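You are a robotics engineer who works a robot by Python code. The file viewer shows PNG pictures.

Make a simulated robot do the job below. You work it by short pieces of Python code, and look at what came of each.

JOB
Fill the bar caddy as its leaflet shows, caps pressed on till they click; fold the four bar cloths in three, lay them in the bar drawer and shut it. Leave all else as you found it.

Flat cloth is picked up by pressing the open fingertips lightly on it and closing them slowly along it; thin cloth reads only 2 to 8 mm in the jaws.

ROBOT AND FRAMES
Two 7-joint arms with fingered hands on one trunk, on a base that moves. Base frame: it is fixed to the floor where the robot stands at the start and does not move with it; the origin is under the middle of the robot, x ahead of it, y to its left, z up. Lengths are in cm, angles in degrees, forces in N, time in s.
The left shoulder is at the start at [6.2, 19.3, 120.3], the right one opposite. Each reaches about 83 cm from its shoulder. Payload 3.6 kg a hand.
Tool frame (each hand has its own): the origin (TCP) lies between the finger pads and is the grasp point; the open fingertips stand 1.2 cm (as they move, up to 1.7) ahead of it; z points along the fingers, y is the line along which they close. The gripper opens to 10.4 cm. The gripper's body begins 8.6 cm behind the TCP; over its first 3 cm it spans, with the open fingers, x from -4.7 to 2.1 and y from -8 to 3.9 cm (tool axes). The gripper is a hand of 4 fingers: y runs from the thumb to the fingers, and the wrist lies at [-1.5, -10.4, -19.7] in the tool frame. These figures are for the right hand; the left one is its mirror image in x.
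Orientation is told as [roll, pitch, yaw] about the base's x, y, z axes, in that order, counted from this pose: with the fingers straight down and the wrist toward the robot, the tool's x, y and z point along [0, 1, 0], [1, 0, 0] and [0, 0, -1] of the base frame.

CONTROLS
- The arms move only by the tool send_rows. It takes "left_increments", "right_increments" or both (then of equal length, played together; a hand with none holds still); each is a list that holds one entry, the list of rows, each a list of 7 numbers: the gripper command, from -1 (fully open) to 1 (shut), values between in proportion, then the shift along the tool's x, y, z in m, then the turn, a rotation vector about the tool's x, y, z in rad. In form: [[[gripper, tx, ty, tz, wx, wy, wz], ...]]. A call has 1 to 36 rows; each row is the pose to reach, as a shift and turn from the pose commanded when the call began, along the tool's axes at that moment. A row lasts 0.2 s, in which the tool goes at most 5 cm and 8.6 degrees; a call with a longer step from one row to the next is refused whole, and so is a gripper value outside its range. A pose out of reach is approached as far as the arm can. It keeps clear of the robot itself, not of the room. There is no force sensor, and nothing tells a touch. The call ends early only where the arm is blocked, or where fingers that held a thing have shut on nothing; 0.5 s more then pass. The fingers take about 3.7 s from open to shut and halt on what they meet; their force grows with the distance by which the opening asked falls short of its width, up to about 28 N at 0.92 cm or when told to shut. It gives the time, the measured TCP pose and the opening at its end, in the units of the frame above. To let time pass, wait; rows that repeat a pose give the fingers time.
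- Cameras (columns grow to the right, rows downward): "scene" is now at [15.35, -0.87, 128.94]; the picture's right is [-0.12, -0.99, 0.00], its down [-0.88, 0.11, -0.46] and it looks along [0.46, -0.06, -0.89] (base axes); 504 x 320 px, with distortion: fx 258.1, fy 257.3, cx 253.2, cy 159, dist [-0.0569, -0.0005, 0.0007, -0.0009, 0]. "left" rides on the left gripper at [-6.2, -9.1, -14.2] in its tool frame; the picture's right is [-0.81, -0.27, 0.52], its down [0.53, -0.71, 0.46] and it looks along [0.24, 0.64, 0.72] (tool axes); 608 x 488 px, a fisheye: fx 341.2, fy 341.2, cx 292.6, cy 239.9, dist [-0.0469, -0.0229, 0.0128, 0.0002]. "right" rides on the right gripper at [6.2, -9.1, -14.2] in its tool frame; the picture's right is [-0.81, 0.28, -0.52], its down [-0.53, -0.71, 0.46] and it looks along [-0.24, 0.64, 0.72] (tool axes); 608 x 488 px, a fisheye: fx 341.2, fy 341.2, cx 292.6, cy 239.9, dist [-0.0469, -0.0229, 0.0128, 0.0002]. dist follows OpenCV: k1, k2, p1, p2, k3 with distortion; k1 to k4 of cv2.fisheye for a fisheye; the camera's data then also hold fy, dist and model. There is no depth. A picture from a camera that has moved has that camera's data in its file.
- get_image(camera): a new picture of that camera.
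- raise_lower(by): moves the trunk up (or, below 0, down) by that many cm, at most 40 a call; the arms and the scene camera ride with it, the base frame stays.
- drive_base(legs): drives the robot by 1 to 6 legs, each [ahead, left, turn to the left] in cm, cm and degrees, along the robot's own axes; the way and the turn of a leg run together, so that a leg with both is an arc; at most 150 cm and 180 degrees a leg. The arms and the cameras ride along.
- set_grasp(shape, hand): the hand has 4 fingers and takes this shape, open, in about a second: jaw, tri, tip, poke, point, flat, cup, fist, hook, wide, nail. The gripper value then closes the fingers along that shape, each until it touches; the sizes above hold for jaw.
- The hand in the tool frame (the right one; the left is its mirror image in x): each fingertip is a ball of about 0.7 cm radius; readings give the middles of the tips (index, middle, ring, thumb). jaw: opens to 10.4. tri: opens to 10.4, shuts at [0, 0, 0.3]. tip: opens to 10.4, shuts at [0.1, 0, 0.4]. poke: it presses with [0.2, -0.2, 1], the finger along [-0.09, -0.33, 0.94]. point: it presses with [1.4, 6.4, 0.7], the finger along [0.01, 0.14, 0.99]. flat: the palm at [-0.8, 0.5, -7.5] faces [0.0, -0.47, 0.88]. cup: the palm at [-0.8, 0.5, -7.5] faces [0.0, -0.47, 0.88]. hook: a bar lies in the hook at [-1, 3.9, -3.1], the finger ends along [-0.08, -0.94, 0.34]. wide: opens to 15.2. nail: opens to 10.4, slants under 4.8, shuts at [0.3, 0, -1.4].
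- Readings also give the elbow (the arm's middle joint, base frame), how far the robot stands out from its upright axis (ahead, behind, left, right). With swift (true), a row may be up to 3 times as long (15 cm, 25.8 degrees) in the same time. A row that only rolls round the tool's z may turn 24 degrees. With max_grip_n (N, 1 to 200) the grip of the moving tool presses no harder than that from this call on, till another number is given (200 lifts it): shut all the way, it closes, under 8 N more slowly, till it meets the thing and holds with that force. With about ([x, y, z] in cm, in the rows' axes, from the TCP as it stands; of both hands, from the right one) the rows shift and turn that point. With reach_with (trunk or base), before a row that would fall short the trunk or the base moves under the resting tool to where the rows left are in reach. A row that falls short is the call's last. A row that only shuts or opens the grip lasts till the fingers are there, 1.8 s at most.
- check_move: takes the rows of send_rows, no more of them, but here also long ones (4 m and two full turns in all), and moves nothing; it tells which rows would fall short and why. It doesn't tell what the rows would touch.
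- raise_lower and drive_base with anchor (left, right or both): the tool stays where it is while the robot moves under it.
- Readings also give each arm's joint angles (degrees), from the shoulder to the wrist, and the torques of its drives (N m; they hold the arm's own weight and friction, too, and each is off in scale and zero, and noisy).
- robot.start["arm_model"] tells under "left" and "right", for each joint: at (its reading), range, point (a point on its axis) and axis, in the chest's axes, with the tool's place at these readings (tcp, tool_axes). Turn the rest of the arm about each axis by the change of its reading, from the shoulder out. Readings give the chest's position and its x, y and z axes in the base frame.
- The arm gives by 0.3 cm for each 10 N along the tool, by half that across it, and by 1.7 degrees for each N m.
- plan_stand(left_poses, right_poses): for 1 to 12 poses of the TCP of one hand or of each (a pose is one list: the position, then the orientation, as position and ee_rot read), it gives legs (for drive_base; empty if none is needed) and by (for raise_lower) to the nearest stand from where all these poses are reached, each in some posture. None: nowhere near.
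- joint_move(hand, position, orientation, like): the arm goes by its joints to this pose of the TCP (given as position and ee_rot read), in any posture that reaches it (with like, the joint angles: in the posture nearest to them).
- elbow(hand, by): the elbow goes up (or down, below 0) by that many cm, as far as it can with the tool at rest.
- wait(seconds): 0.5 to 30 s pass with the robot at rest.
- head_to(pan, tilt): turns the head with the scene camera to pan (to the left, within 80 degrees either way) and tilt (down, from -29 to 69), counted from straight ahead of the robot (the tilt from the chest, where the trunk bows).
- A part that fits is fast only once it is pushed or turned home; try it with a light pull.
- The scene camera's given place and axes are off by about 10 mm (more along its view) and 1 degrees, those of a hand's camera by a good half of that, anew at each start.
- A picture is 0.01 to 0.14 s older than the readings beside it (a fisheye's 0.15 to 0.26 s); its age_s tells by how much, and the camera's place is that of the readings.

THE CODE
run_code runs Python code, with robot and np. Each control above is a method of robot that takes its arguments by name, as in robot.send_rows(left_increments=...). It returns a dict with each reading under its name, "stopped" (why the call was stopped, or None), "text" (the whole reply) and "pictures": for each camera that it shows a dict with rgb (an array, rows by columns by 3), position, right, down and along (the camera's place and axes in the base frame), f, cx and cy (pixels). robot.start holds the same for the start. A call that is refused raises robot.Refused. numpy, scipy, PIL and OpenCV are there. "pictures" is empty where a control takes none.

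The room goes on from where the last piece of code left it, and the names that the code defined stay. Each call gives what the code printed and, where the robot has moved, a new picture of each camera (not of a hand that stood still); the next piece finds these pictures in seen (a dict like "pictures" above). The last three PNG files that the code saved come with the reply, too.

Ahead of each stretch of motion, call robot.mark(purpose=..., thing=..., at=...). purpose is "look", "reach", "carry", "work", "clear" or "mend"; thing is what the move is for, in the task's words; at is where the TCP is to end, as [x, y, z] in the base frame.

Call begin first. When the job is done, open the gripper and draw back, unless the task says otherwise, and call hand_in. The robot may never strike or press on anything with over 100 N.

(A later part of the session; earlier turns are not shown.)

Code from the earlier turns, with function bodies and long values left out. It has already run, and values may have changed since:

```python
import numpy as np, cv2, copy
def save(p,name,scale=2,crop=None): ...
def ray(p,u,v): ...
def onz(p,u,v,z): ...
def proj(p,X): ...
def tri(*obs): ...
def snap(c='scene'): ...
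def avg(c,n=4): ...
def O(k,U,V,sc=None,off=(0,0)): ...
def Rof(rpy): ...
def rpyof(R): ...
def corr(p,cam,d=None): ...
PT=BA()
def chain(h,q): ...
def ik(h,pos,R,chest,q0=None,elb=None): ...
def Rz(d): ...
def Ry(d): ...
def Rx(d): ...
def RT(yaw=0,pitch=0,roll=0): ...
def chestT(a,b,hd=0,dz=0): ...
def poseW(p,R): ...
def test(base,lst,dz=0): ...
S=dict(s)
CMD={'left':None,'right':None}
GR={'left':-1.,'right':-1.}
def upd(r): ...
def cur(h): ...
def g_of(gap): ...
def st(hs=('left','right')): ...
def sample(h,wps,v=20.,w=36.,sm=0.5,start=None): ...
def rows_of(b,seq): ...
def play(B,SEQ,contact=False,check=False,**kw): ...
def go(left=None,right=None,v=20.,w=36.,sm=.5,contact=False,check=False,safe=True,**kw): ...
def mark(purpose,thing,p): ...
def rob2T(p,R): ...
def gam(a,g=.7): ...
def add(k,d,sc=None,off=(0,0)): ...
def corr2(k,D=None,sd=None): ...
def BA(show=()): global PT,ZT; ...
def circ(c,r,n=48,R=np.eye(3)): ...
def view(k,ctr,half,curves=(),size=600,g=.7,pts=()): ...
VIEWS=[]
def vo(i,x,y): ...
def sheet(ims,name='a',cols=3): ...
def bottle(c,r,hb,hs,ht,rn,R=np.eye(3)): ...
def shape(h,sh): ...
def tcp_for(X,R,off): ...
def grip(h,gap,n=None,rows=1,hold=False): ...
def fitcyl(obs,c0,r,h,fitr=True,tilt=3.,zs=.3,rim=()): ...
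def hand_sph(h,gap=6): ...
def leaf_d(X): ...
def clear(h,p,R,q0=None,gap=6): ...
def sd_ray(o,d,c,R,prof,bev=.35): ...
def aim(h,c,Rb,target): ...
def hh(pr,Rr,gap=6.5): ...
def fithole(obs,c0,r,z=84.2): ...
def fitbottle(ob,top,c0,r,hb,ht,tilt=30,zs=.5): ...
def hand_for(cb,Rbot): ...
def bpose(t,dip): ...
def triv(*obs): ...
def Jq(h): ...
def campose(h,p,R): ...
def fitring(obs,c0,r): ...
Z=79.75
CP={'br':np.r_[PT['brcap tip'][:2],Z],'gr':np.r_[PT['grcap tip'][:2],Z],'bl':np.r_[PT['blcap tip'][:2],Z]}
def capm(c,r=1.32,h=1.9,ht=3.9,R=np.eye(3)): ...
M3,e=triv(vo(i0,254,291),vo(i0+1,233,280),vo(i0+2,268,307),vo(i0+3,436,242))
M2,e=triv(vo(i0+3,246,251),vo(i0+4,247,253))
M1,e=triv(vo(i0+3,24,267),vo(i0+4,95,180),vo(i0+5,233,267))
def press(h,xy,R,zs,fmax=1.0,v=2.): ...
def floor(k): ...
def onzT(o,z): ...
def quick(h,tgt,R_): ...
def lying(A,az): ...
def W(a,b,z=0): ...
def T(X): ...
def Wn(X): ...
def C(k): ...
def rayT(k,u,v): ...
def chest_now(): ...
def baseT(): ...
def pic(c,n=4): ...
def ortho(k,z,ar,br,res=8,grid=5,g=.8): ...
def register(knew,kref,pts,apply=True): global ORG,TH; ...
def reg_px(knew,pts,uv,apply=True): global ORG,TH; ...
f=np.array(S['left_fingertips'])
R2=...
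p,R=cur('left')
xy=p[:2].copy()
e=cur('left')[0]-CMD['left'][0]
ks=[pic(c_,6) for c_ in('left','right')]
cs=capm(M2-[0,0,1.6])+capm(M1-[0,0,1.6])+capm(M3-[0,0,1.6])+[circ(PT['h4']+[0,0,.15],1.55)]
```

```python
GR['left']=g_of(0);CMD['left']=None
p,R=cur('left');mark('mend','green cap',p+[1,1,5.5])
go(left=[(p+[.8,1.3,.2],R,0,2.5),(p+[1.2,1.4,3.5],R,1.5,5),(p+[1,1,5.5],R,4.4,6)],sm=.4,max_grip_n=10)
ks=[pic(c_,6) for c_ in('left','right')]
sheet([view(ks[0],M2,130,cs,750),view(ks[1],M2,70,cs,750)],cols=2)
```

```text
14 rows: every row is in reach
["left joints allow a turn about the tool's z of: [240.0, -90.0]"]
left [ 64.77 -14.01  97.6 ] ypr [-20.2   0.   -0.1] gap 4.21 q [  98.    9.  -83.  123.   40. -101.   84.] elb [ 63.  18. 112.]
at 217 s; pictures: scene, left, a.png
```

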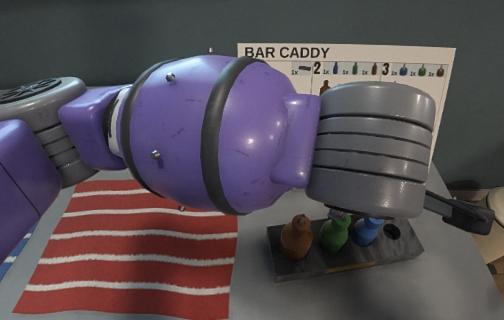

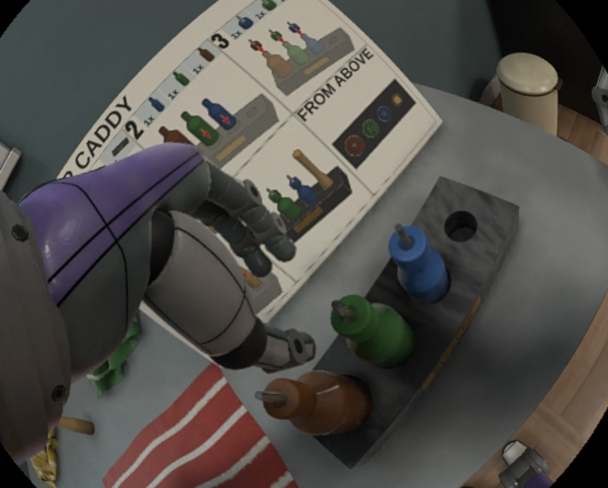

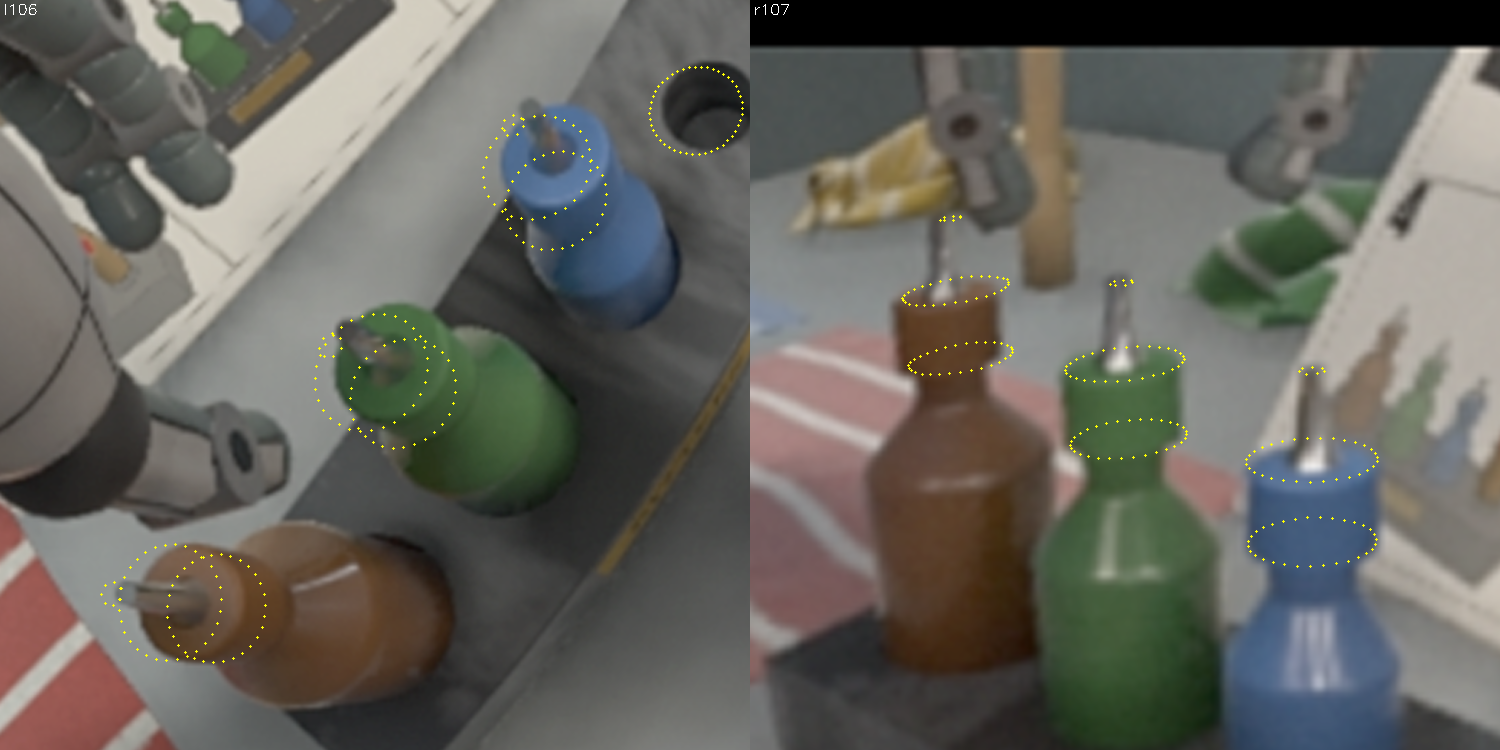

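```python
tg,e=triv(vo(-2,392,362),vo(-1,1121-750,364));print(tg,e,tg-M2)
tb,e=triv(vo(-2,555,156),vo(-1,1313-750,465));print(tb,e,tb-M3)
tr,e=triv(vo(-2,191,603),vo(-1,945-750,296));print(tr,e,tr-M1)
g=tcp_for(tg-[0,0,.42],R2,(.16,-.1,0));mark('mend','green cap',g)
go(left=[(g+[0,0,3.2],R2,4.6,6),(g+[0,0,.5],R2,4.3,6),(g,R2,4.2,2)],sm=.4)
ks=[pic(c_,6) for c_ in('left','right')];p,R=cur('left');print(R.T@(tg-p))
cs=capm(tg-[0,0,1.9])
sheet([view(ks[0],(288,299),80,cs,750),view('l100',(288,299),80,capm(CP['gr']),750)],cols=2)
```

```text
[ 63.22 -15.38  93.07] [0.01, 0.01] [-0.35 -0.49  0.48]
[ 64.1  -21.27  91.95] [0.01, 0.01] [-0.26 -0.43  0.36]
[62.16 -8.83 93.93] [0.04, 0.04] [-0.45 -0.44  0.34]
8 rows: every row is in reach
["left joints allow a turn about the tool's z of: [240.0, -90.0]"]
left [ 63.22 -15.56  92.67] ypr [-20.3   0.   -0.2] gap 4.18 q [ 94.   7. -90. 121.  33. -98.  87.] elb [ 63.  17. 109.]
[ 0.16 -0.06 -0.4 ]
at 219 s; pictures: scene, left, a.png
```

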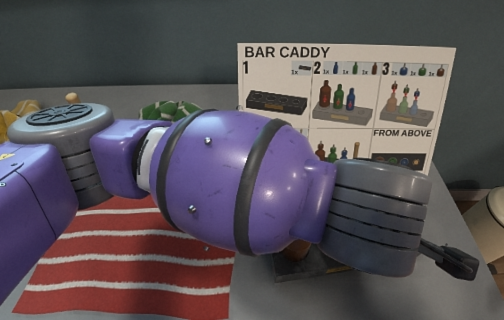

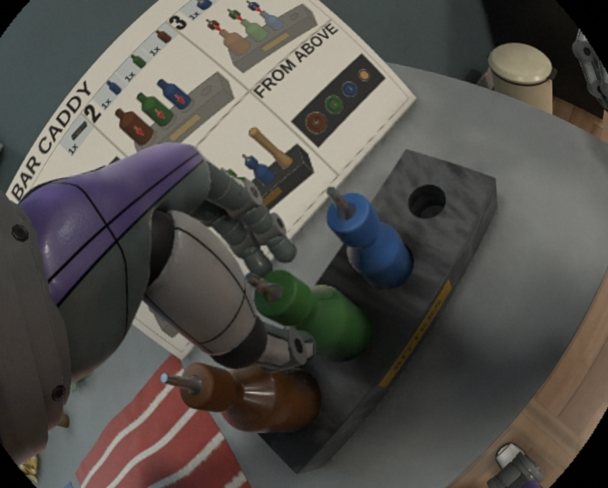

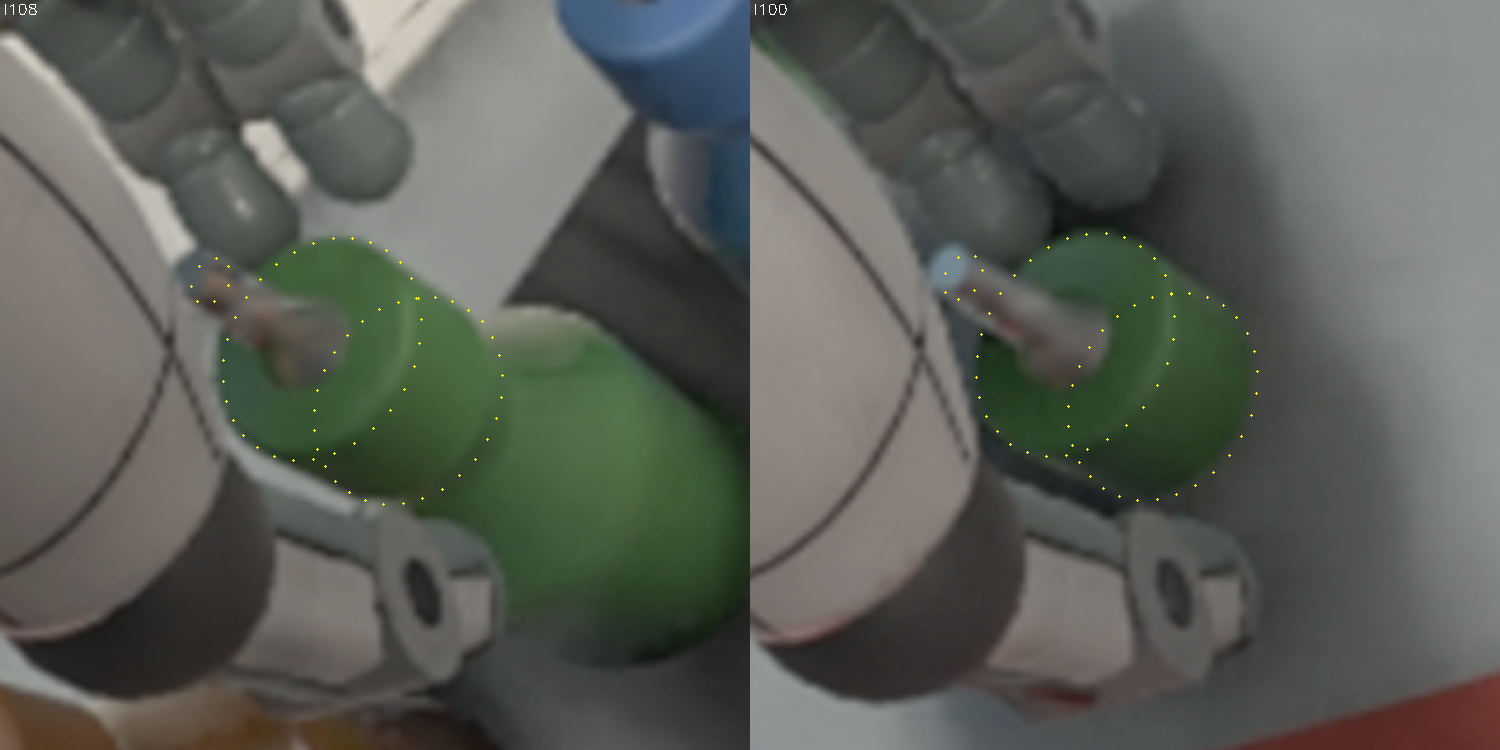

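```python
grip('left',0,22)
p,R=cur('left');xy=p[:2].copy();mark('work','green cap',p-[0,0,.3])
for dz in(.45,.85,1.2):
    press('left',xy,R2,[p[2]-dz]);f=np.array(S['left_fingertips']);print(f[[0,1,3]].tolist())
    if abs(f[0,1]-f[1,1])>.3 or abs(f[3,0])>.3: break
k1=pic('right',6)
sheet([view('r107',M2,45,[],750),view(k1,M2,45,[],750)],cols=2)
```

```text
left gap 1.73 [[-0.91, 1.44, 0.47], [0.9, 1.37, 0.41], [2.5, -0.66, -6.16], [-0.03, -1.73, 0.26]]
["left joints allow a turn about the tool's z of: [240.0, -90.0]"]
left off by [ 0.03 -0.03  0.31]
cmd 92.23 z 92.54 err [ 0.03 -0.03  0.31] tq [1.4, -0.05, -0.06] gap 1.66 tipz [0.47, 0.41, -6.5, 0.26]
[[-0.91, 1.44, 0.47], [0.9, 1.37, 0.41], [-0.03, -1.73, 0.26]]
["left joints allow a turn about the tool's z of: [240.0, -90.0]"]
left off by [ 0.06 -0.01  0.63]
cmd 91.83 z 92.46 err [ 0.06 -0.01  0.63] tq [0.22, 0.67, -0.1] gap 1.58 tipz [0.47, 0.41, -6.55, 0.26]
[[-0.91, 1.44, 0.47], [0.9, 1.37, 0.41], [-0.03, -1.73, 0.26]]
["left joints allow a turn about the tool's z of: [240.0, -90.0]"]
left off by [0.05 0.01 0.85]
cmd 91.48 z 92.33 err [0.05 0.01 0.85] tq [0.58, 1.12, -0.02] gap 1.59 tipz [0.47, 0.41, -6.55, 0.26]
[[-0.91, 1.44, 0.47], [0.9, 1.37, 0.41], [-0.03, -1.73, 0.26]]
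at 223 s; pictures: scene, left, a.png
```

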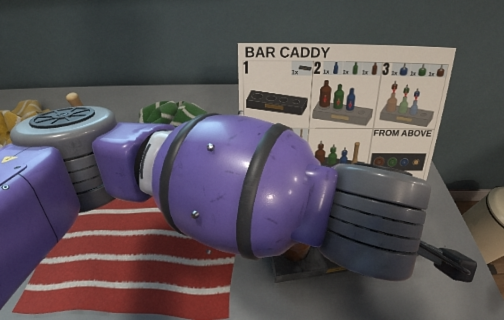

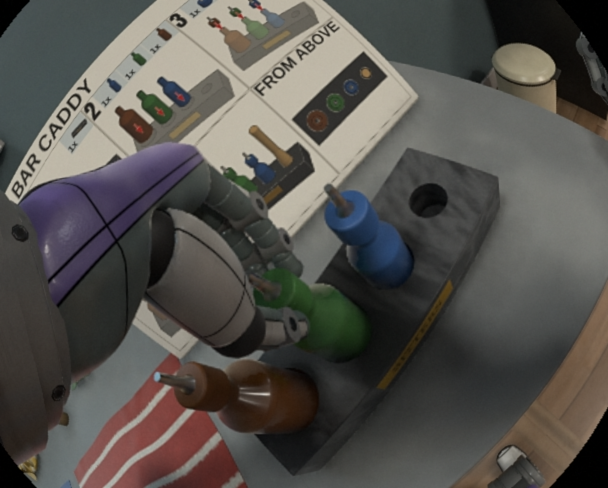

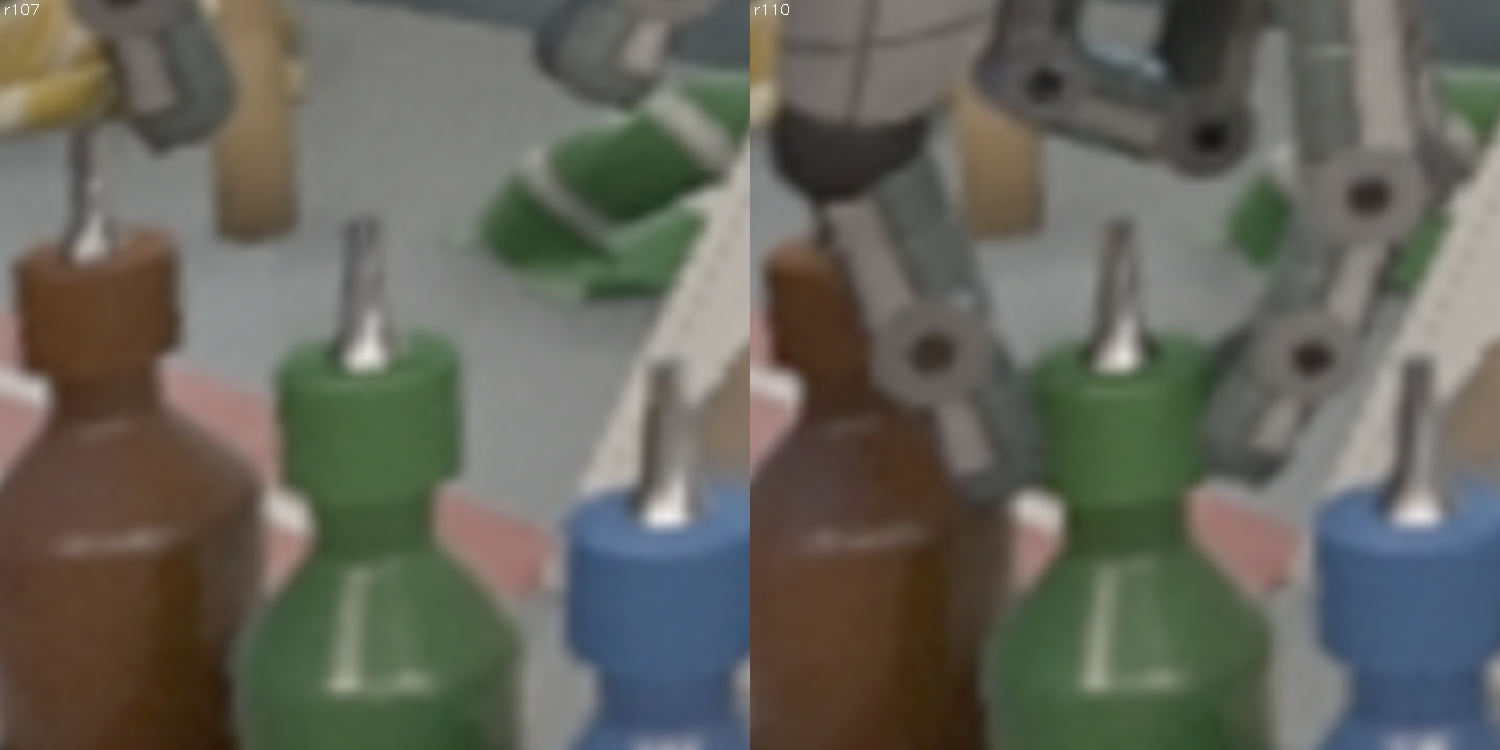

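```python
grip('left',0,28)
for z in(91.15,90.85):
    press('left',xy,R2,[z]);f=np.array(S['left_fingertips']);print(f[[0,1,3]].tolist())
    if abs(f[0,1]-f[1,1])>.3 or abs(f[3,0])>.3: break
k2=pic('right',6)
sheet([view(k1,M2,45,[],750),view(k2,M2,45,[],750)],cols=2)
```

```text
left gap 1.59 [[-1.03, 1.27, 0.32], [0.95, 1.46, 0.29], [2.5, -0.58, -6.55], [0.09, -1.65, 0.26]]
["left joints allow a turn about the tool's z of: [240.0, -90.0]"]
left off by [-0.02 -0.1   1.04]
cmd 91.15 z 92.19 err [-0.02 -0.1   1.04] tq [-1.02, 1.26, -0.09] gap 1.59 tipz [0.32, 0.29, -6.55, 0.26]
[[-0.92, 1.23, 0.32], [1.12, 1.45, 0.29], [0.09, -1.65, 0.26]]
["left joints allow a turn about the tool's z of: [240.0, -90.0]"]
left off by [ 0.01 -0.13  1.22]
cmd 90.85 z 92.07 err [ 0.01 -0.13  1.22] tq [-2.2, 1.58, -0.04] gap 1.59 tipz [0.32, 0.23, -6.55, 0.26]
[[-0.92, 1.23, 0.32], [1.19, 1.26, 0.23], [0.09, -1.65, 0.26]]
at 225 s; pictures: scene, a.png
```

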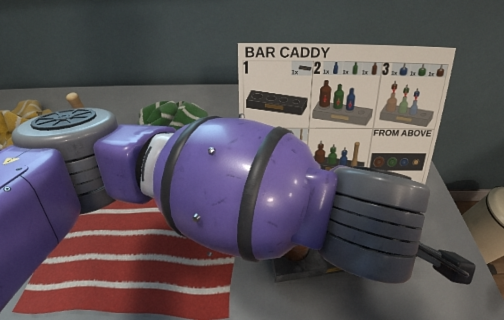

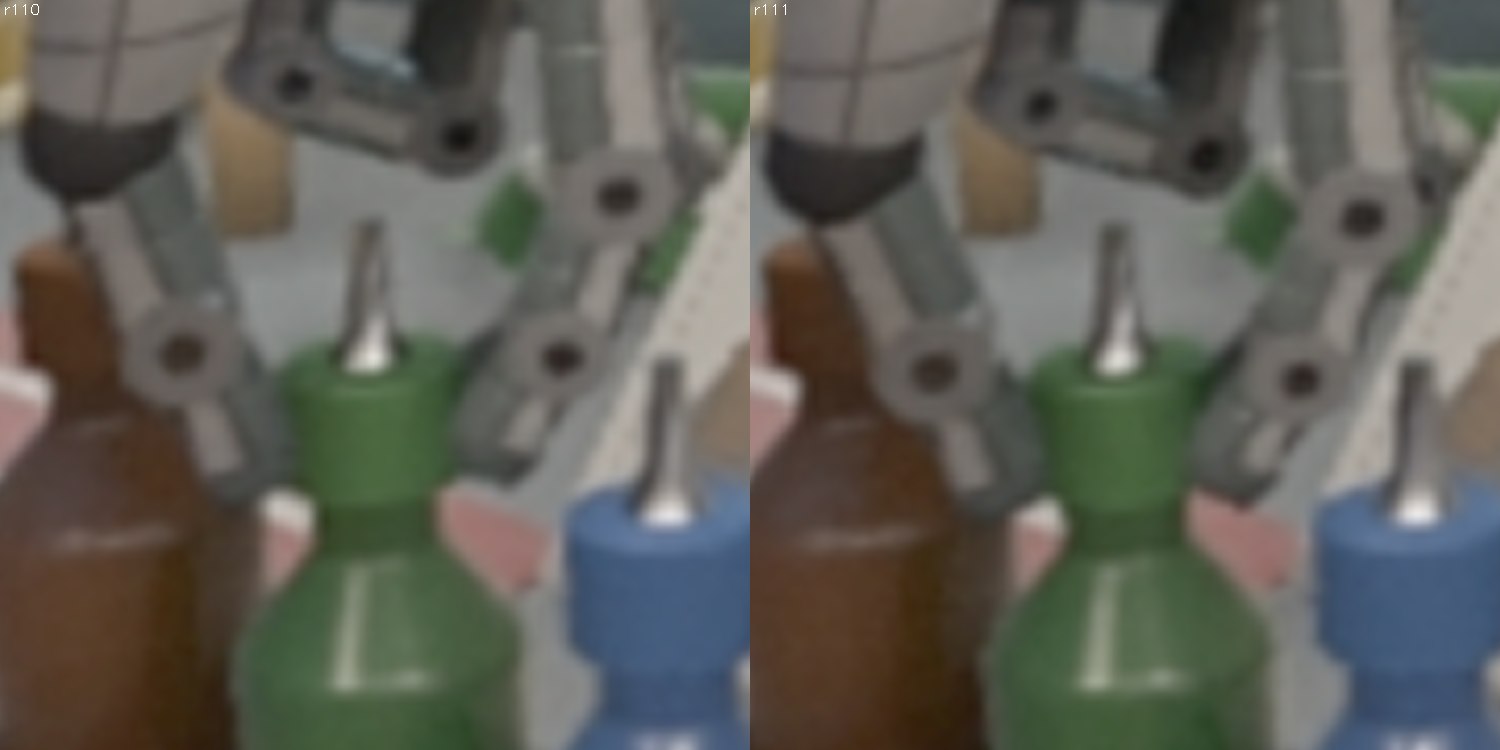

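```python
go(left=[(np.r_[xy,93.0],R2,None,5)],sm=.1,contact=True,safe=False,max_grip_n=14);print(S['left_fingertips'])
k3=pic('right',8)
sheet([view(k2,M2,45,[],750),view(k3,M2,45,[],750)],cols=2)
```

```text
["left joints allow a turn about the tool's z of: [240.0, -90.0]"]
left [ 63.27 -15.47  92.97] ypr [-19.8  -0.1   0.3] gap 1.55 q [ 94.   6. -90. 121.  34. -99.  87.] elb [ 63.  17. 109.]
[[-0.88, 1.4, 0.4], [0.93, 1.43, 0.38], [2.39, -0.39, -6.66], [-0.01, -1.8, 0.3]]
at 226 s; pictures: scene, left, a.png
```

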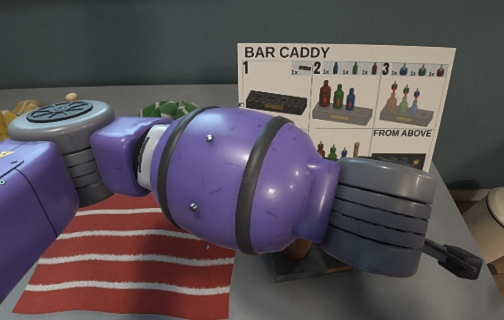

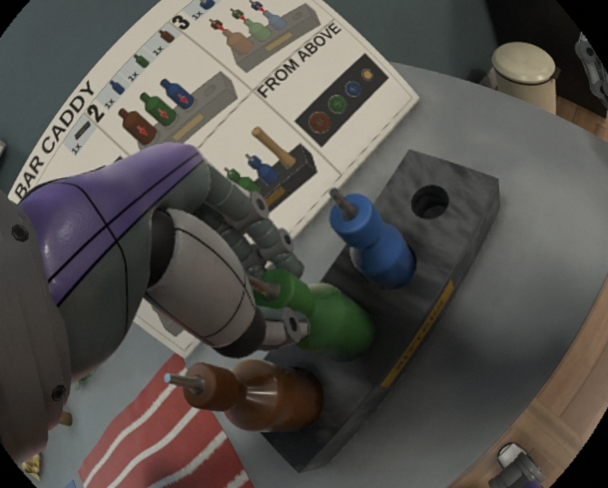

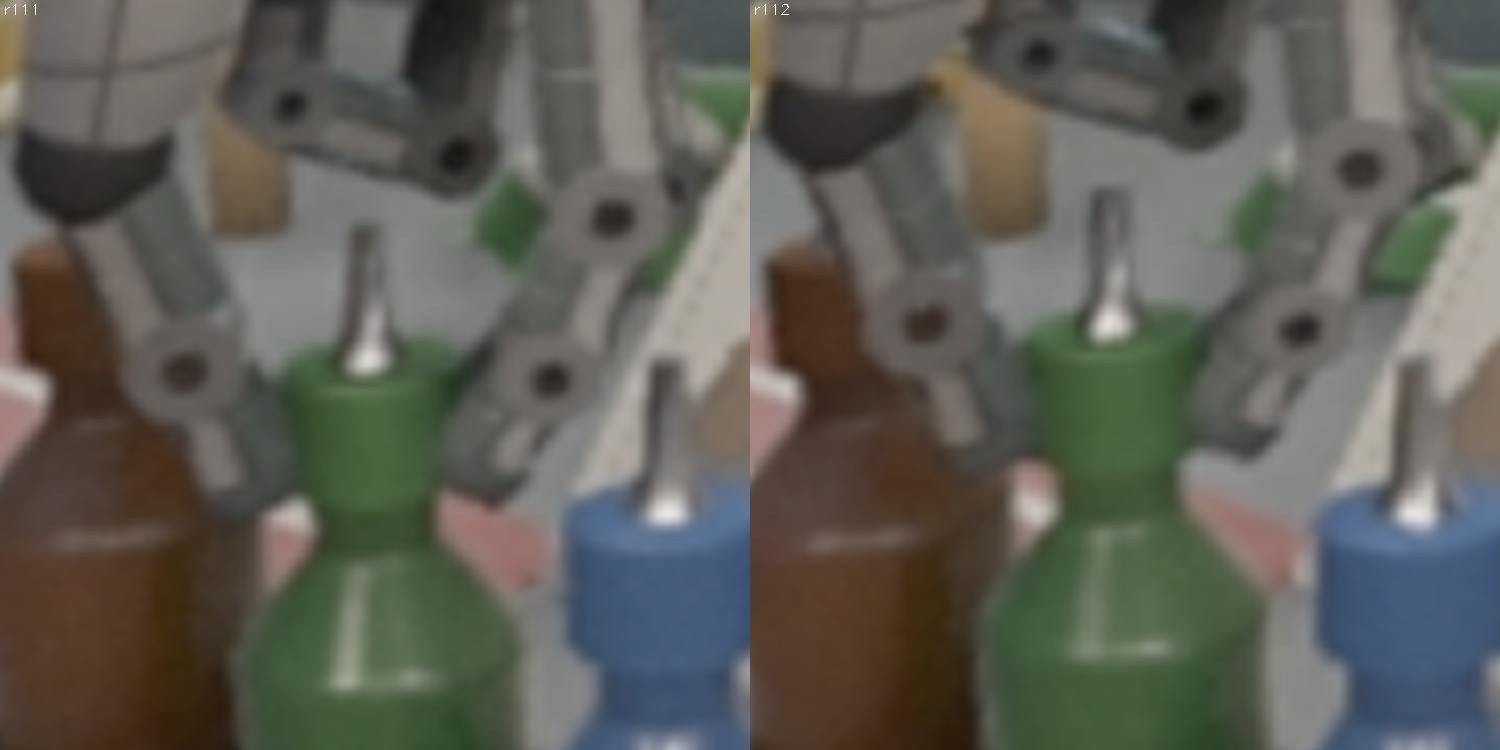

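```python
press('left',xy,R2,[92.4],v=3)
CMD['left']=None;mark('clear','green cap',np.r_[xy,98]);grip('left',4.4)
def mud(c,R=np.eye(3)):
    c=np.array(c,float);return [circ(c+R@[0,0,z],r,32,R) for z,r in((0,1.35),(3.6,1.4),(6.5,1.0),(15.8,1.1),(16.7,.6))]
MU=np.array([90.5,37.75,Z])
sheet([view('l66',MU+[0,0,5],130,mud(MU),500),view('l73',MU+[0,0,4],110,mud(MU),500),view('s94',MU+[0,0,8],40,mud(MU),500),view('s99',MU+[0,0,8],40,mud(MU),500),view('l96',MU+[0,0,5],100,mud(MU),500),view('s97',MU+[0,0,8],40,mud(MU),500)])
```

```text
["left joints allow a turn about the tool's z of: [240.0, -90.0]"]
cmd 92.40 z 92.40 err [-0.    0.06  0.  ] tq [2.75, -0.55, 0.06] gap 1.59 tipz [0.37, 0.38, -6.66, 0.3]
left gap 4.28 [[-0.91, 2.9, 0.42], [0.91, 2.86, 0.4], [2.47, -0.72, -5.66], [-0.05, -3.03, 0.29]]
at 229 s; pictures: scene, left, a.png
```

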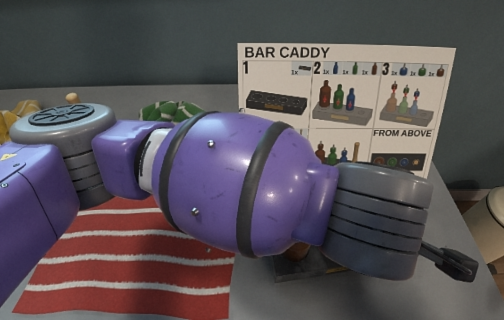

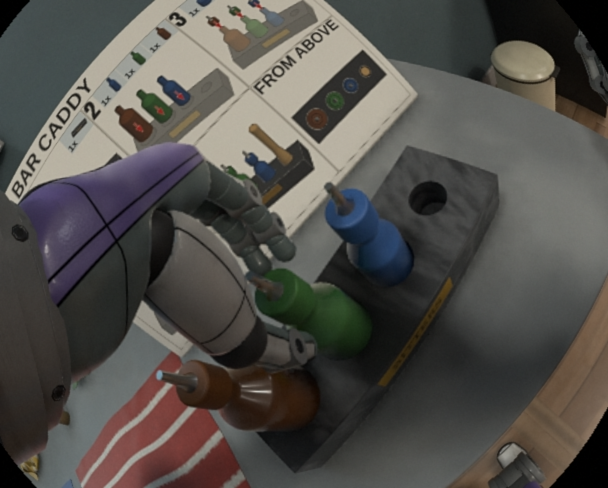

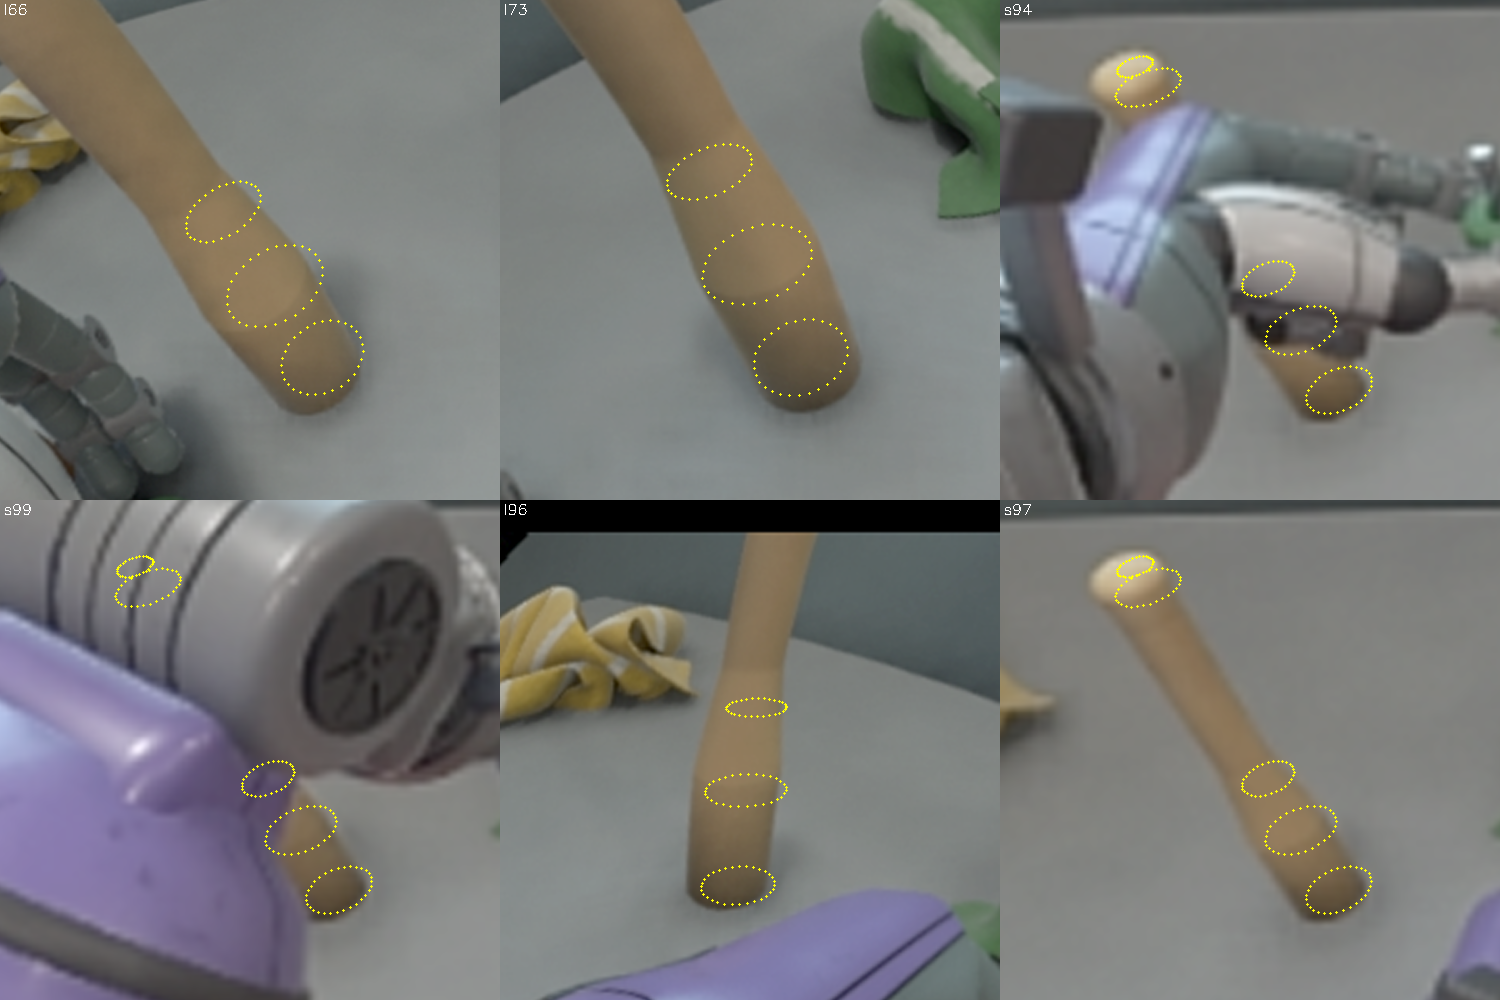

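```python
i0=len(VIEWS)-6
ob=[vo(i0,*q) for q in[(212,320),(280,400),(305,414),(358,365),(315,268)]]+[vo(i0+1,x-500,y) for x,y in[(700,290),(760,390),(810,412),(859,365),(820,240)]]+[vo(i0+4,x-500,y-500) for x,y in[(693,790),(688,880),(725,908),(770,885),(779,790)]]
c,Rb,rm=fitcyl(ob,MU,1.4,4.2,tilt=.01,zs=.1)
MU=np.r_[c[:2],Z];o,d=rayT(*vo(i0+5,127,74));print('top',o+d*((MU[:2]-o[:2])@d[:2])/(d[:2]@d[:2]))
Rm=RT(5);g=tcp_for(MU+[0,0,13.2],Rm,(.1,-.1,0))
p,R=cur('left');mark('reach','muddler',g)
go(left=[(p+[0,0,6],R,4.8,12),((70,-8,100),RT(-15)),((80,22,101),RT(0)),(g+[0,0,7],Rm,5),(g+[0,0,1],Rm,4.4,10),(g,Rm,4.2,3)],sm=.6,max_grip_n=12)
k=pic('left',6);sheet([view(k,g+[0,0,-3],130,mud(MU),750)])
```

```text
fit [89.96 37.64 79.74 -0.    0.    1.49] +- [0.04 0.03 0.07 0.01 0.01 0.02] res [-0.01 -0.05  0.09 -0.07  0.01  0.09 -0.01  0.12  0.01  0.03 -0.02 -0.01 -0.06  0.02 -0.02]
top [89.91 37.69 96.56]
26 rows: every row is in reach
["left joints allow a turn about the tool's z of: [50.0, -100.0]"]
left [90.12 37.53 92.73] ypr [ 5.2  0.1 -0.1] gap 4.25 q [ 92.  58. -69.  73.  65. -53.  22.] elb [ 51.  42. 114.]
at 234 s; pictures: scene, left, a.png
```

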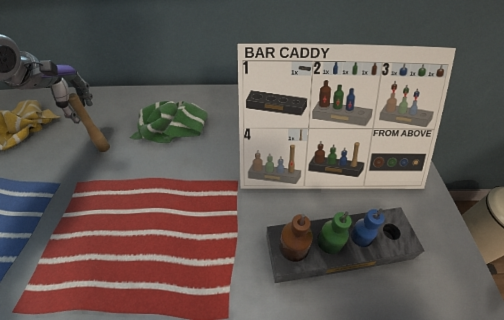

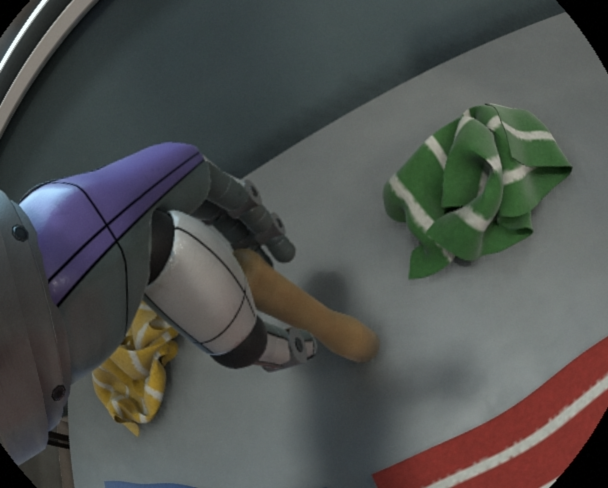

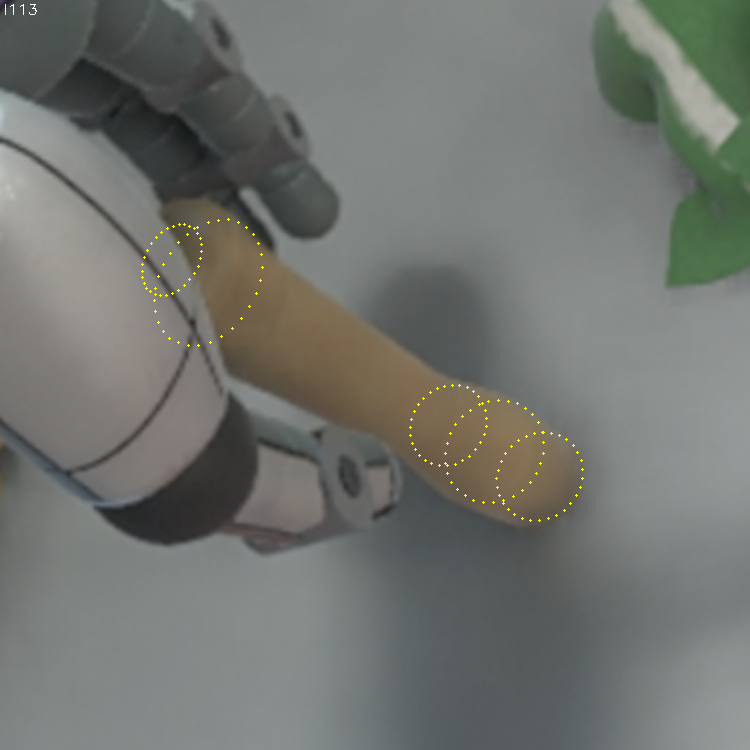

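```python
grip('left',0,12)
f=np.array(S['left_fingertips'])
if abs(f[0,1]-f[1,1])<.25:
    p,R=cur('left');offm=R.T@(MU-p);print(offm)
    R2=RT(-35);t=tcp_for([64.95,-27.4,85.1],R2,offm)
    mark('carry','muddler',t-[0,0,3.8])
    go(left=[(p+[0,0,4],R,None,12),((78,20,100),RT(-5)),((72,-3,100.5),RT(-20)),((71.5,-22,100.5),R2),(t+[1,-.3,1.8],R2),(t+[0,0,.7],R2,None,8),(t,R2,None,2)],sm=.6)
    ks=[pic(c_,6) for c_ in('left','right','scene')];print(ks,S['left_fingertips'])
    p,R=cur('left');b0=p+R@offm
    def mud(c,R=np.eye(3)):
        c=np.array(c,float);return [circ(c+R@[0,0,z],r,32,R) for z,r in((0,1.49),(3.8,1.49),(16,1.2))]
    cs=mud(b0)+[circ([64.95,-27.4,84.35],1.6)]
    sheet([view(ks[0],b0+[0,0,3],75,cs,750),view(ks[1],b0+[0,0,4],60,cs,750),view(ks[2],b0+[0,0,2],30,cs,750)],cols=2)
```

```text
left gap 1.42 [[-0.88, 1.4, 0.41], [0.87, 1.52, 0.43], [2.52, -0.64, -6.07], [-0.05, -1.66, 0.33]]
[ 0.15 -0.12 12.99]
26 rows: every row is in reach
["left joints allow a turn about the tool's z of: [110.0, -40.0]"]
left off by [-0.28  0.08  0.04]
left [ 64.68 -27.51  98.13] ypr [-35.3  -0.1  -0.2] gap 1.48 q [108. -10. -89.  99.  48. -82.  75.] elb [ 63.   8. 117.]
['l114', 'r115', 's116'] [[-0.81, 1.25, 0.35], [0.83, 1.5, 0.36], [2.55, -0.38, -6.62], [-0.05, -1.66, 0.33]]
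at 242 s; pictures: scene, left, a.png
```

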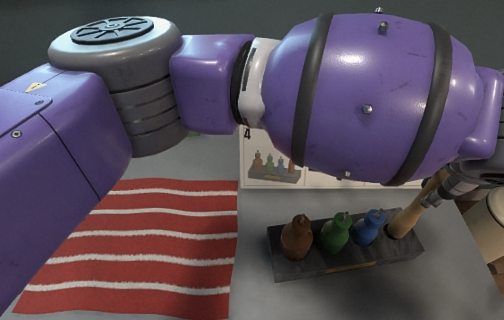

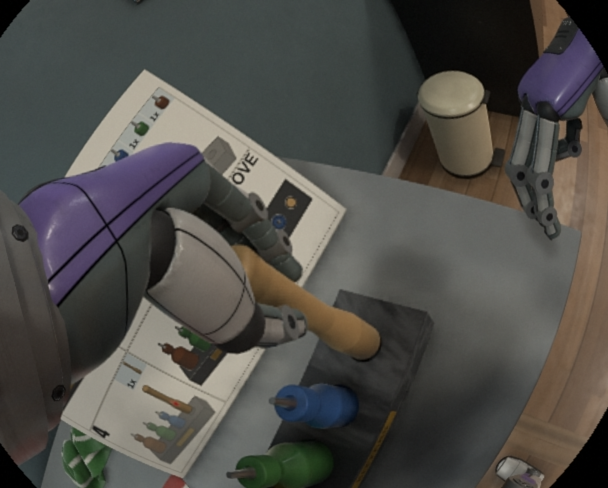

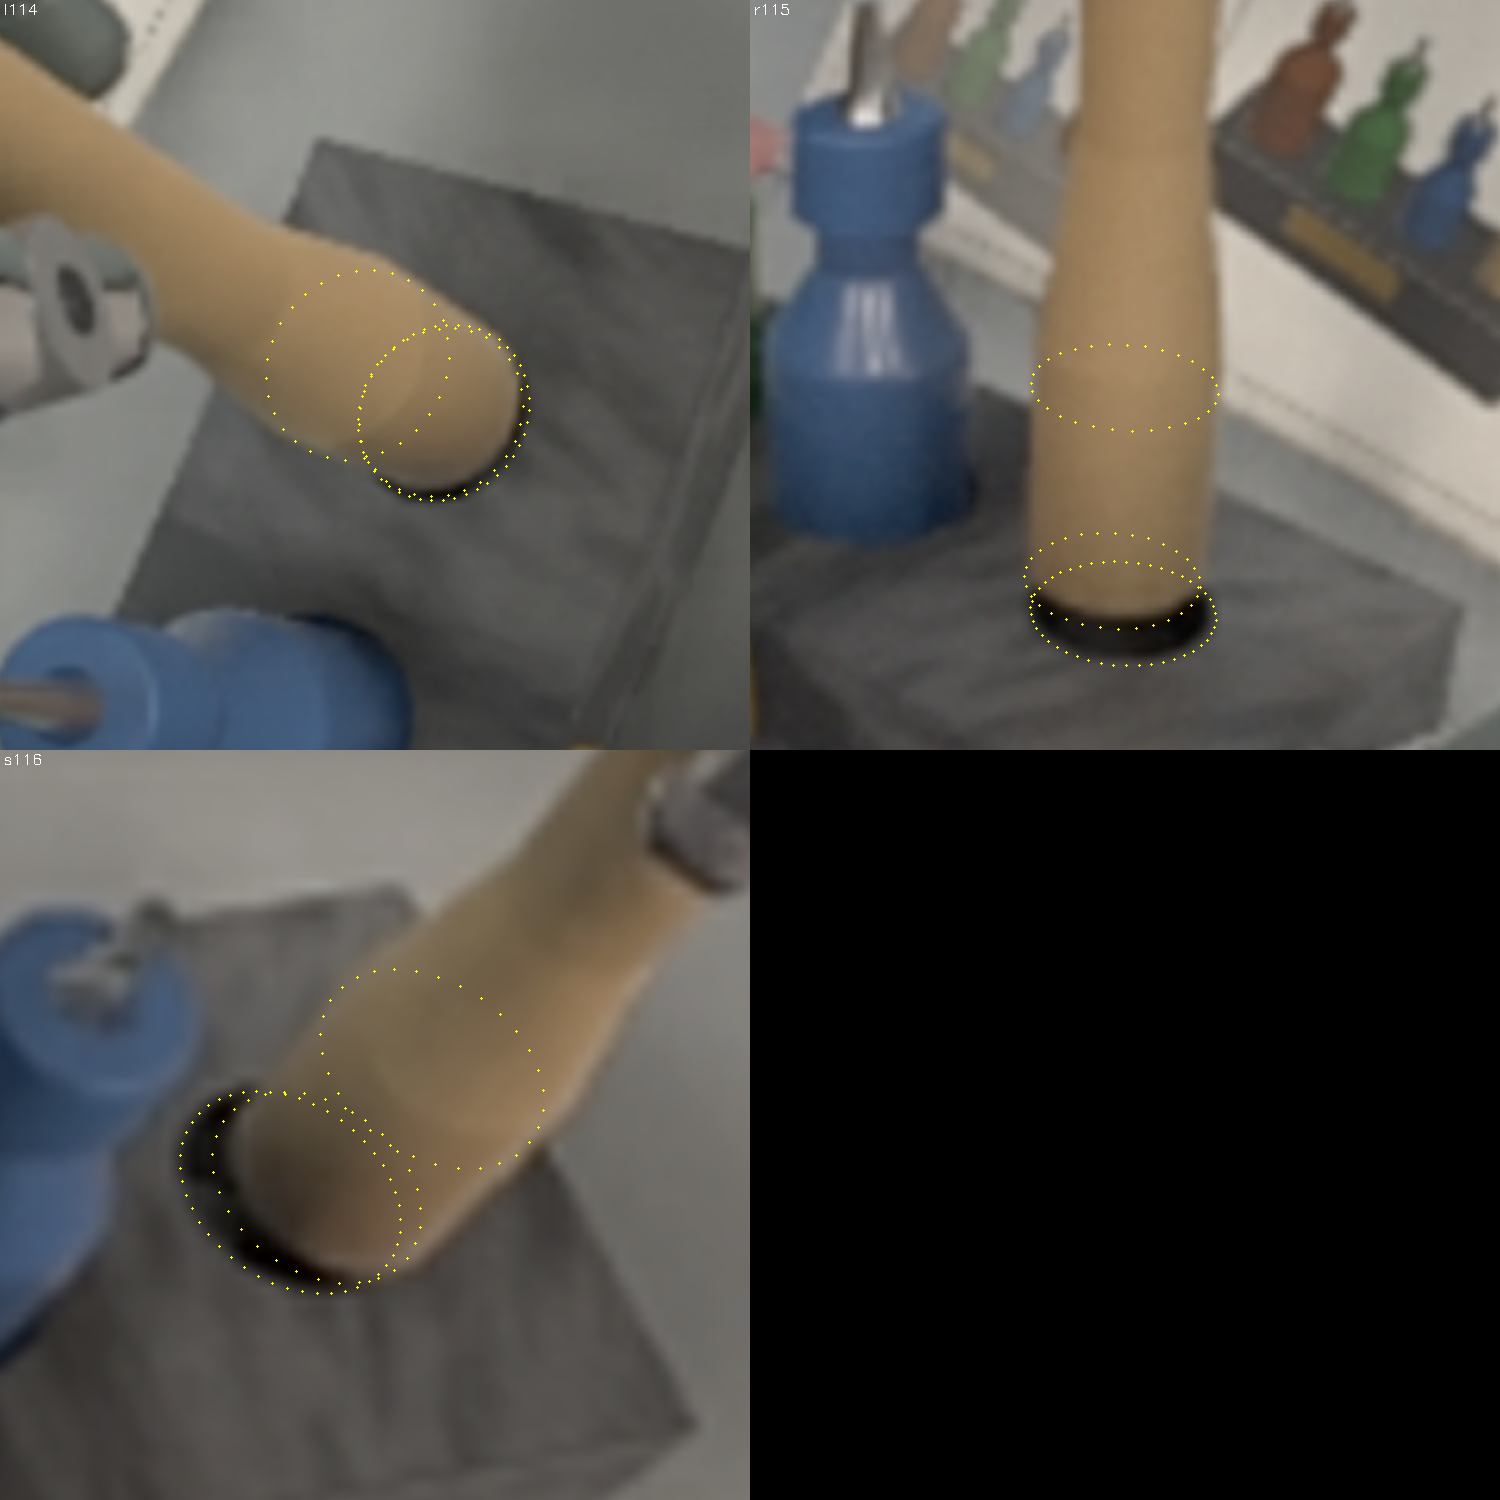

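```python
i0=len(VIEWS)-3
h4=fitring([vo(i0,*q) for q in[(525,400),(515,450),(480,487),(435,500),(400,490)]]+[vo(i0+1,x-750,y) for x,y in[(1031,608),(1050,638),(1090,654),(1140,656),(1190,645),(1212,615)]]+[vo(i0+2,x,y-750) for x,y in[(240,1085),(195,1108),(180,1160),(200,1220),(255,1270),(320,1292)]],[64.95,-27.4,84.35],1.57)
ob=[vo(i0,*q) for q in[(385,262),(440,293),(495,330),(520,385),(510,435),(475,473),(430,488),(385,481),(330,461),(290,443)]]+[vo(i0+1,x-750,y) for x,y in[(1033,380),(1030,480),(1028,565),(1060,605),(1120,617),(1180,605),(1207,565),(1216,470),(1222,380)]]+[vo(i0+2,x,y-750) for x,y in[(320,1015),(265,1085),(230,1150),(255,1220),(320,1268),(385,1277),(450,1227),(540,1145)]]
c,Rb,rm=fitcyl(ob,b0,1.49,4.2,tilt=2,zs=.3)
print(c-h4)
```

```text
ring [ 64.96 -27.34  84.44] +- [0.02 0.02 0.03] [ 0.02  0.05  0.03 -0.01 -0.07 -0.01  0.04  0.01 -0.06  0.02 -0.    0.09  0.07  0.    0.   -0.    0.06]
fit [ 64.64 -27.51  85.26  -1.37   0.11   1.52] +- [0.03 0.03 0.04 0.64 0.85 0.01] res [-0.01  0.02  0.03 -0.02 -0.03 -0.03 -0.01  0.05  0.05  0.03 -0.04 -0.03 -0.01  0.01 -0.02  0.   -0.02  0.01  0.   -0.01 -0.04 -0.01  0.02  0.03
  0.05 -0.03  0.04]
[-0.32 -0.17  0.82]
at 242 s; pictures: none, as the robot has not moved
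```

```python
p,R=cur('left');pn,Rn=aim('left',c,Rx(-1.0),[h4[0],h4[1],84.7]);print(pn,pn-p)
go(left=[(pn+[0,0,.3],Rn,None,1),(pn,Rn,None,1)],w=5,sm=.5,safe=False)
ks=[pic(c_,6) for c_ in('left','right','scene')]
p2,R2_=cur('left');c2=p2+R2_@R.T@(c-p);print(c2-h4)
cs=mud(c2,R2_@R.T@Rb)+[circ(h4,1.57)]
sheet([view(ks[0],h4,45,cs[-1:],500),view(ks[1],h4,35,cs[-1:],500),view(ks[2],h4,20,cs[-1:],500)])
```

```text
[ 65.   -27.57  97.57] [ 0.32 -0.06 -0.56]
["left joints allow a turn about the tool's z of: [110.0, -40.0]"]
left [ 64.99 -27.55  97.55] ypr [-35.3   0.5   0.6] gap 1.48 q [108. -10. -90.  97.  48. -82.  74.] elb [ 63.   8. 117.]
[-0.02  0.02  0.24]
at 244 s; pictures: scene, left, a.png
```

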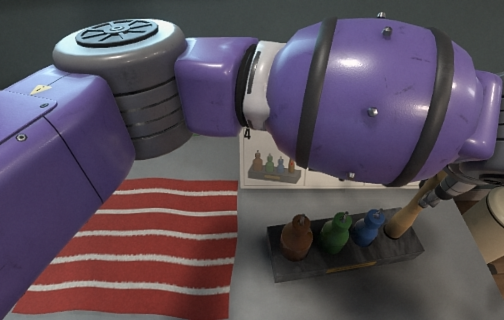

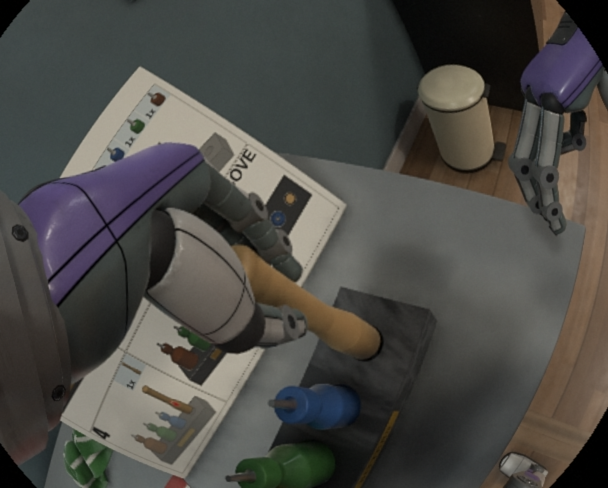

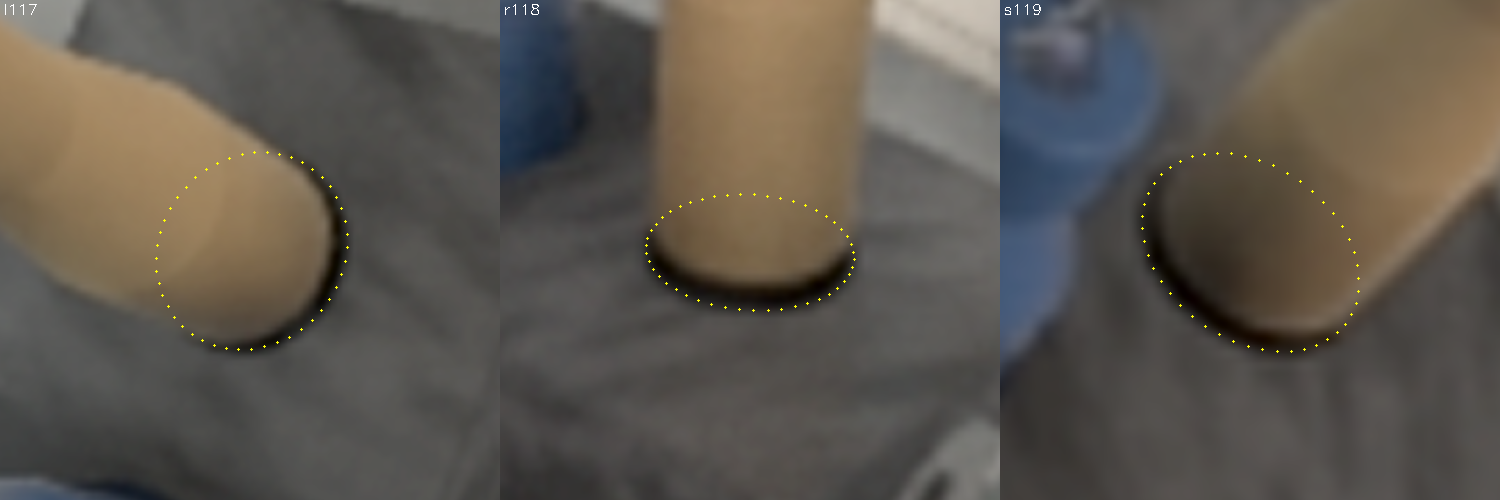

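```python
p,R=cur('left');CMD['left']=(pn,Rn)
go(left=[(pn-[0,0,1.0],Rn,None,2)],sm=.2,contact=True,safe=False)
e=cur('left')[0]-CMD['left'][0];print(e,S['left_fingertips'])
if e[2]<.12:
    go(left=[(pn-[0,0,3.35],Rn,None,3)],sm=.3,contact=True,safe=False);print(cur('left')[0]-CMD['left'][0],S['left_joint torques'])
ks=[pic(c_,6) for c_ in('left','right','scene')]
sheet([view(ks[0],h4,75,[],500),view(ks[1],h4+[0,0,4],70,[],500),view(ks[2],h4,35,[],500)])
```

```text
["left joints allow a turn about the tool's z of: [110.0, -40.0]"]
left [ 65.   -27.54  96.58] ypr [-35.3   0.5   0.7] gap 1.48 q [107. -10. -91.  97.  47. -81.  74.] elb [ 63.   8. 116.]
[-0.    0.02  0.01] [[-0.81, 1.25, 0.35], [0.83, 1.5, 0.36], [2.55, -0.38, -6.62], [-0.05, -1.66, 0.33]]
["left joints allow a turn about the tool's z of: [110.0, -40.0]"]
left [ 65.02 -27.53  94.23] ypr [-35.2   0.5   0.7] gap 1.48 q [102. -10. -91.  96.  42. -81.  73.] elb [ 63.   8. 114.]
[0.01 0.03 0.01] [15.13, -1.62, 11.17, 1.6, -0.61, 0.2, 0.1]
at 246 s; pictures: scene, left, a.png
```

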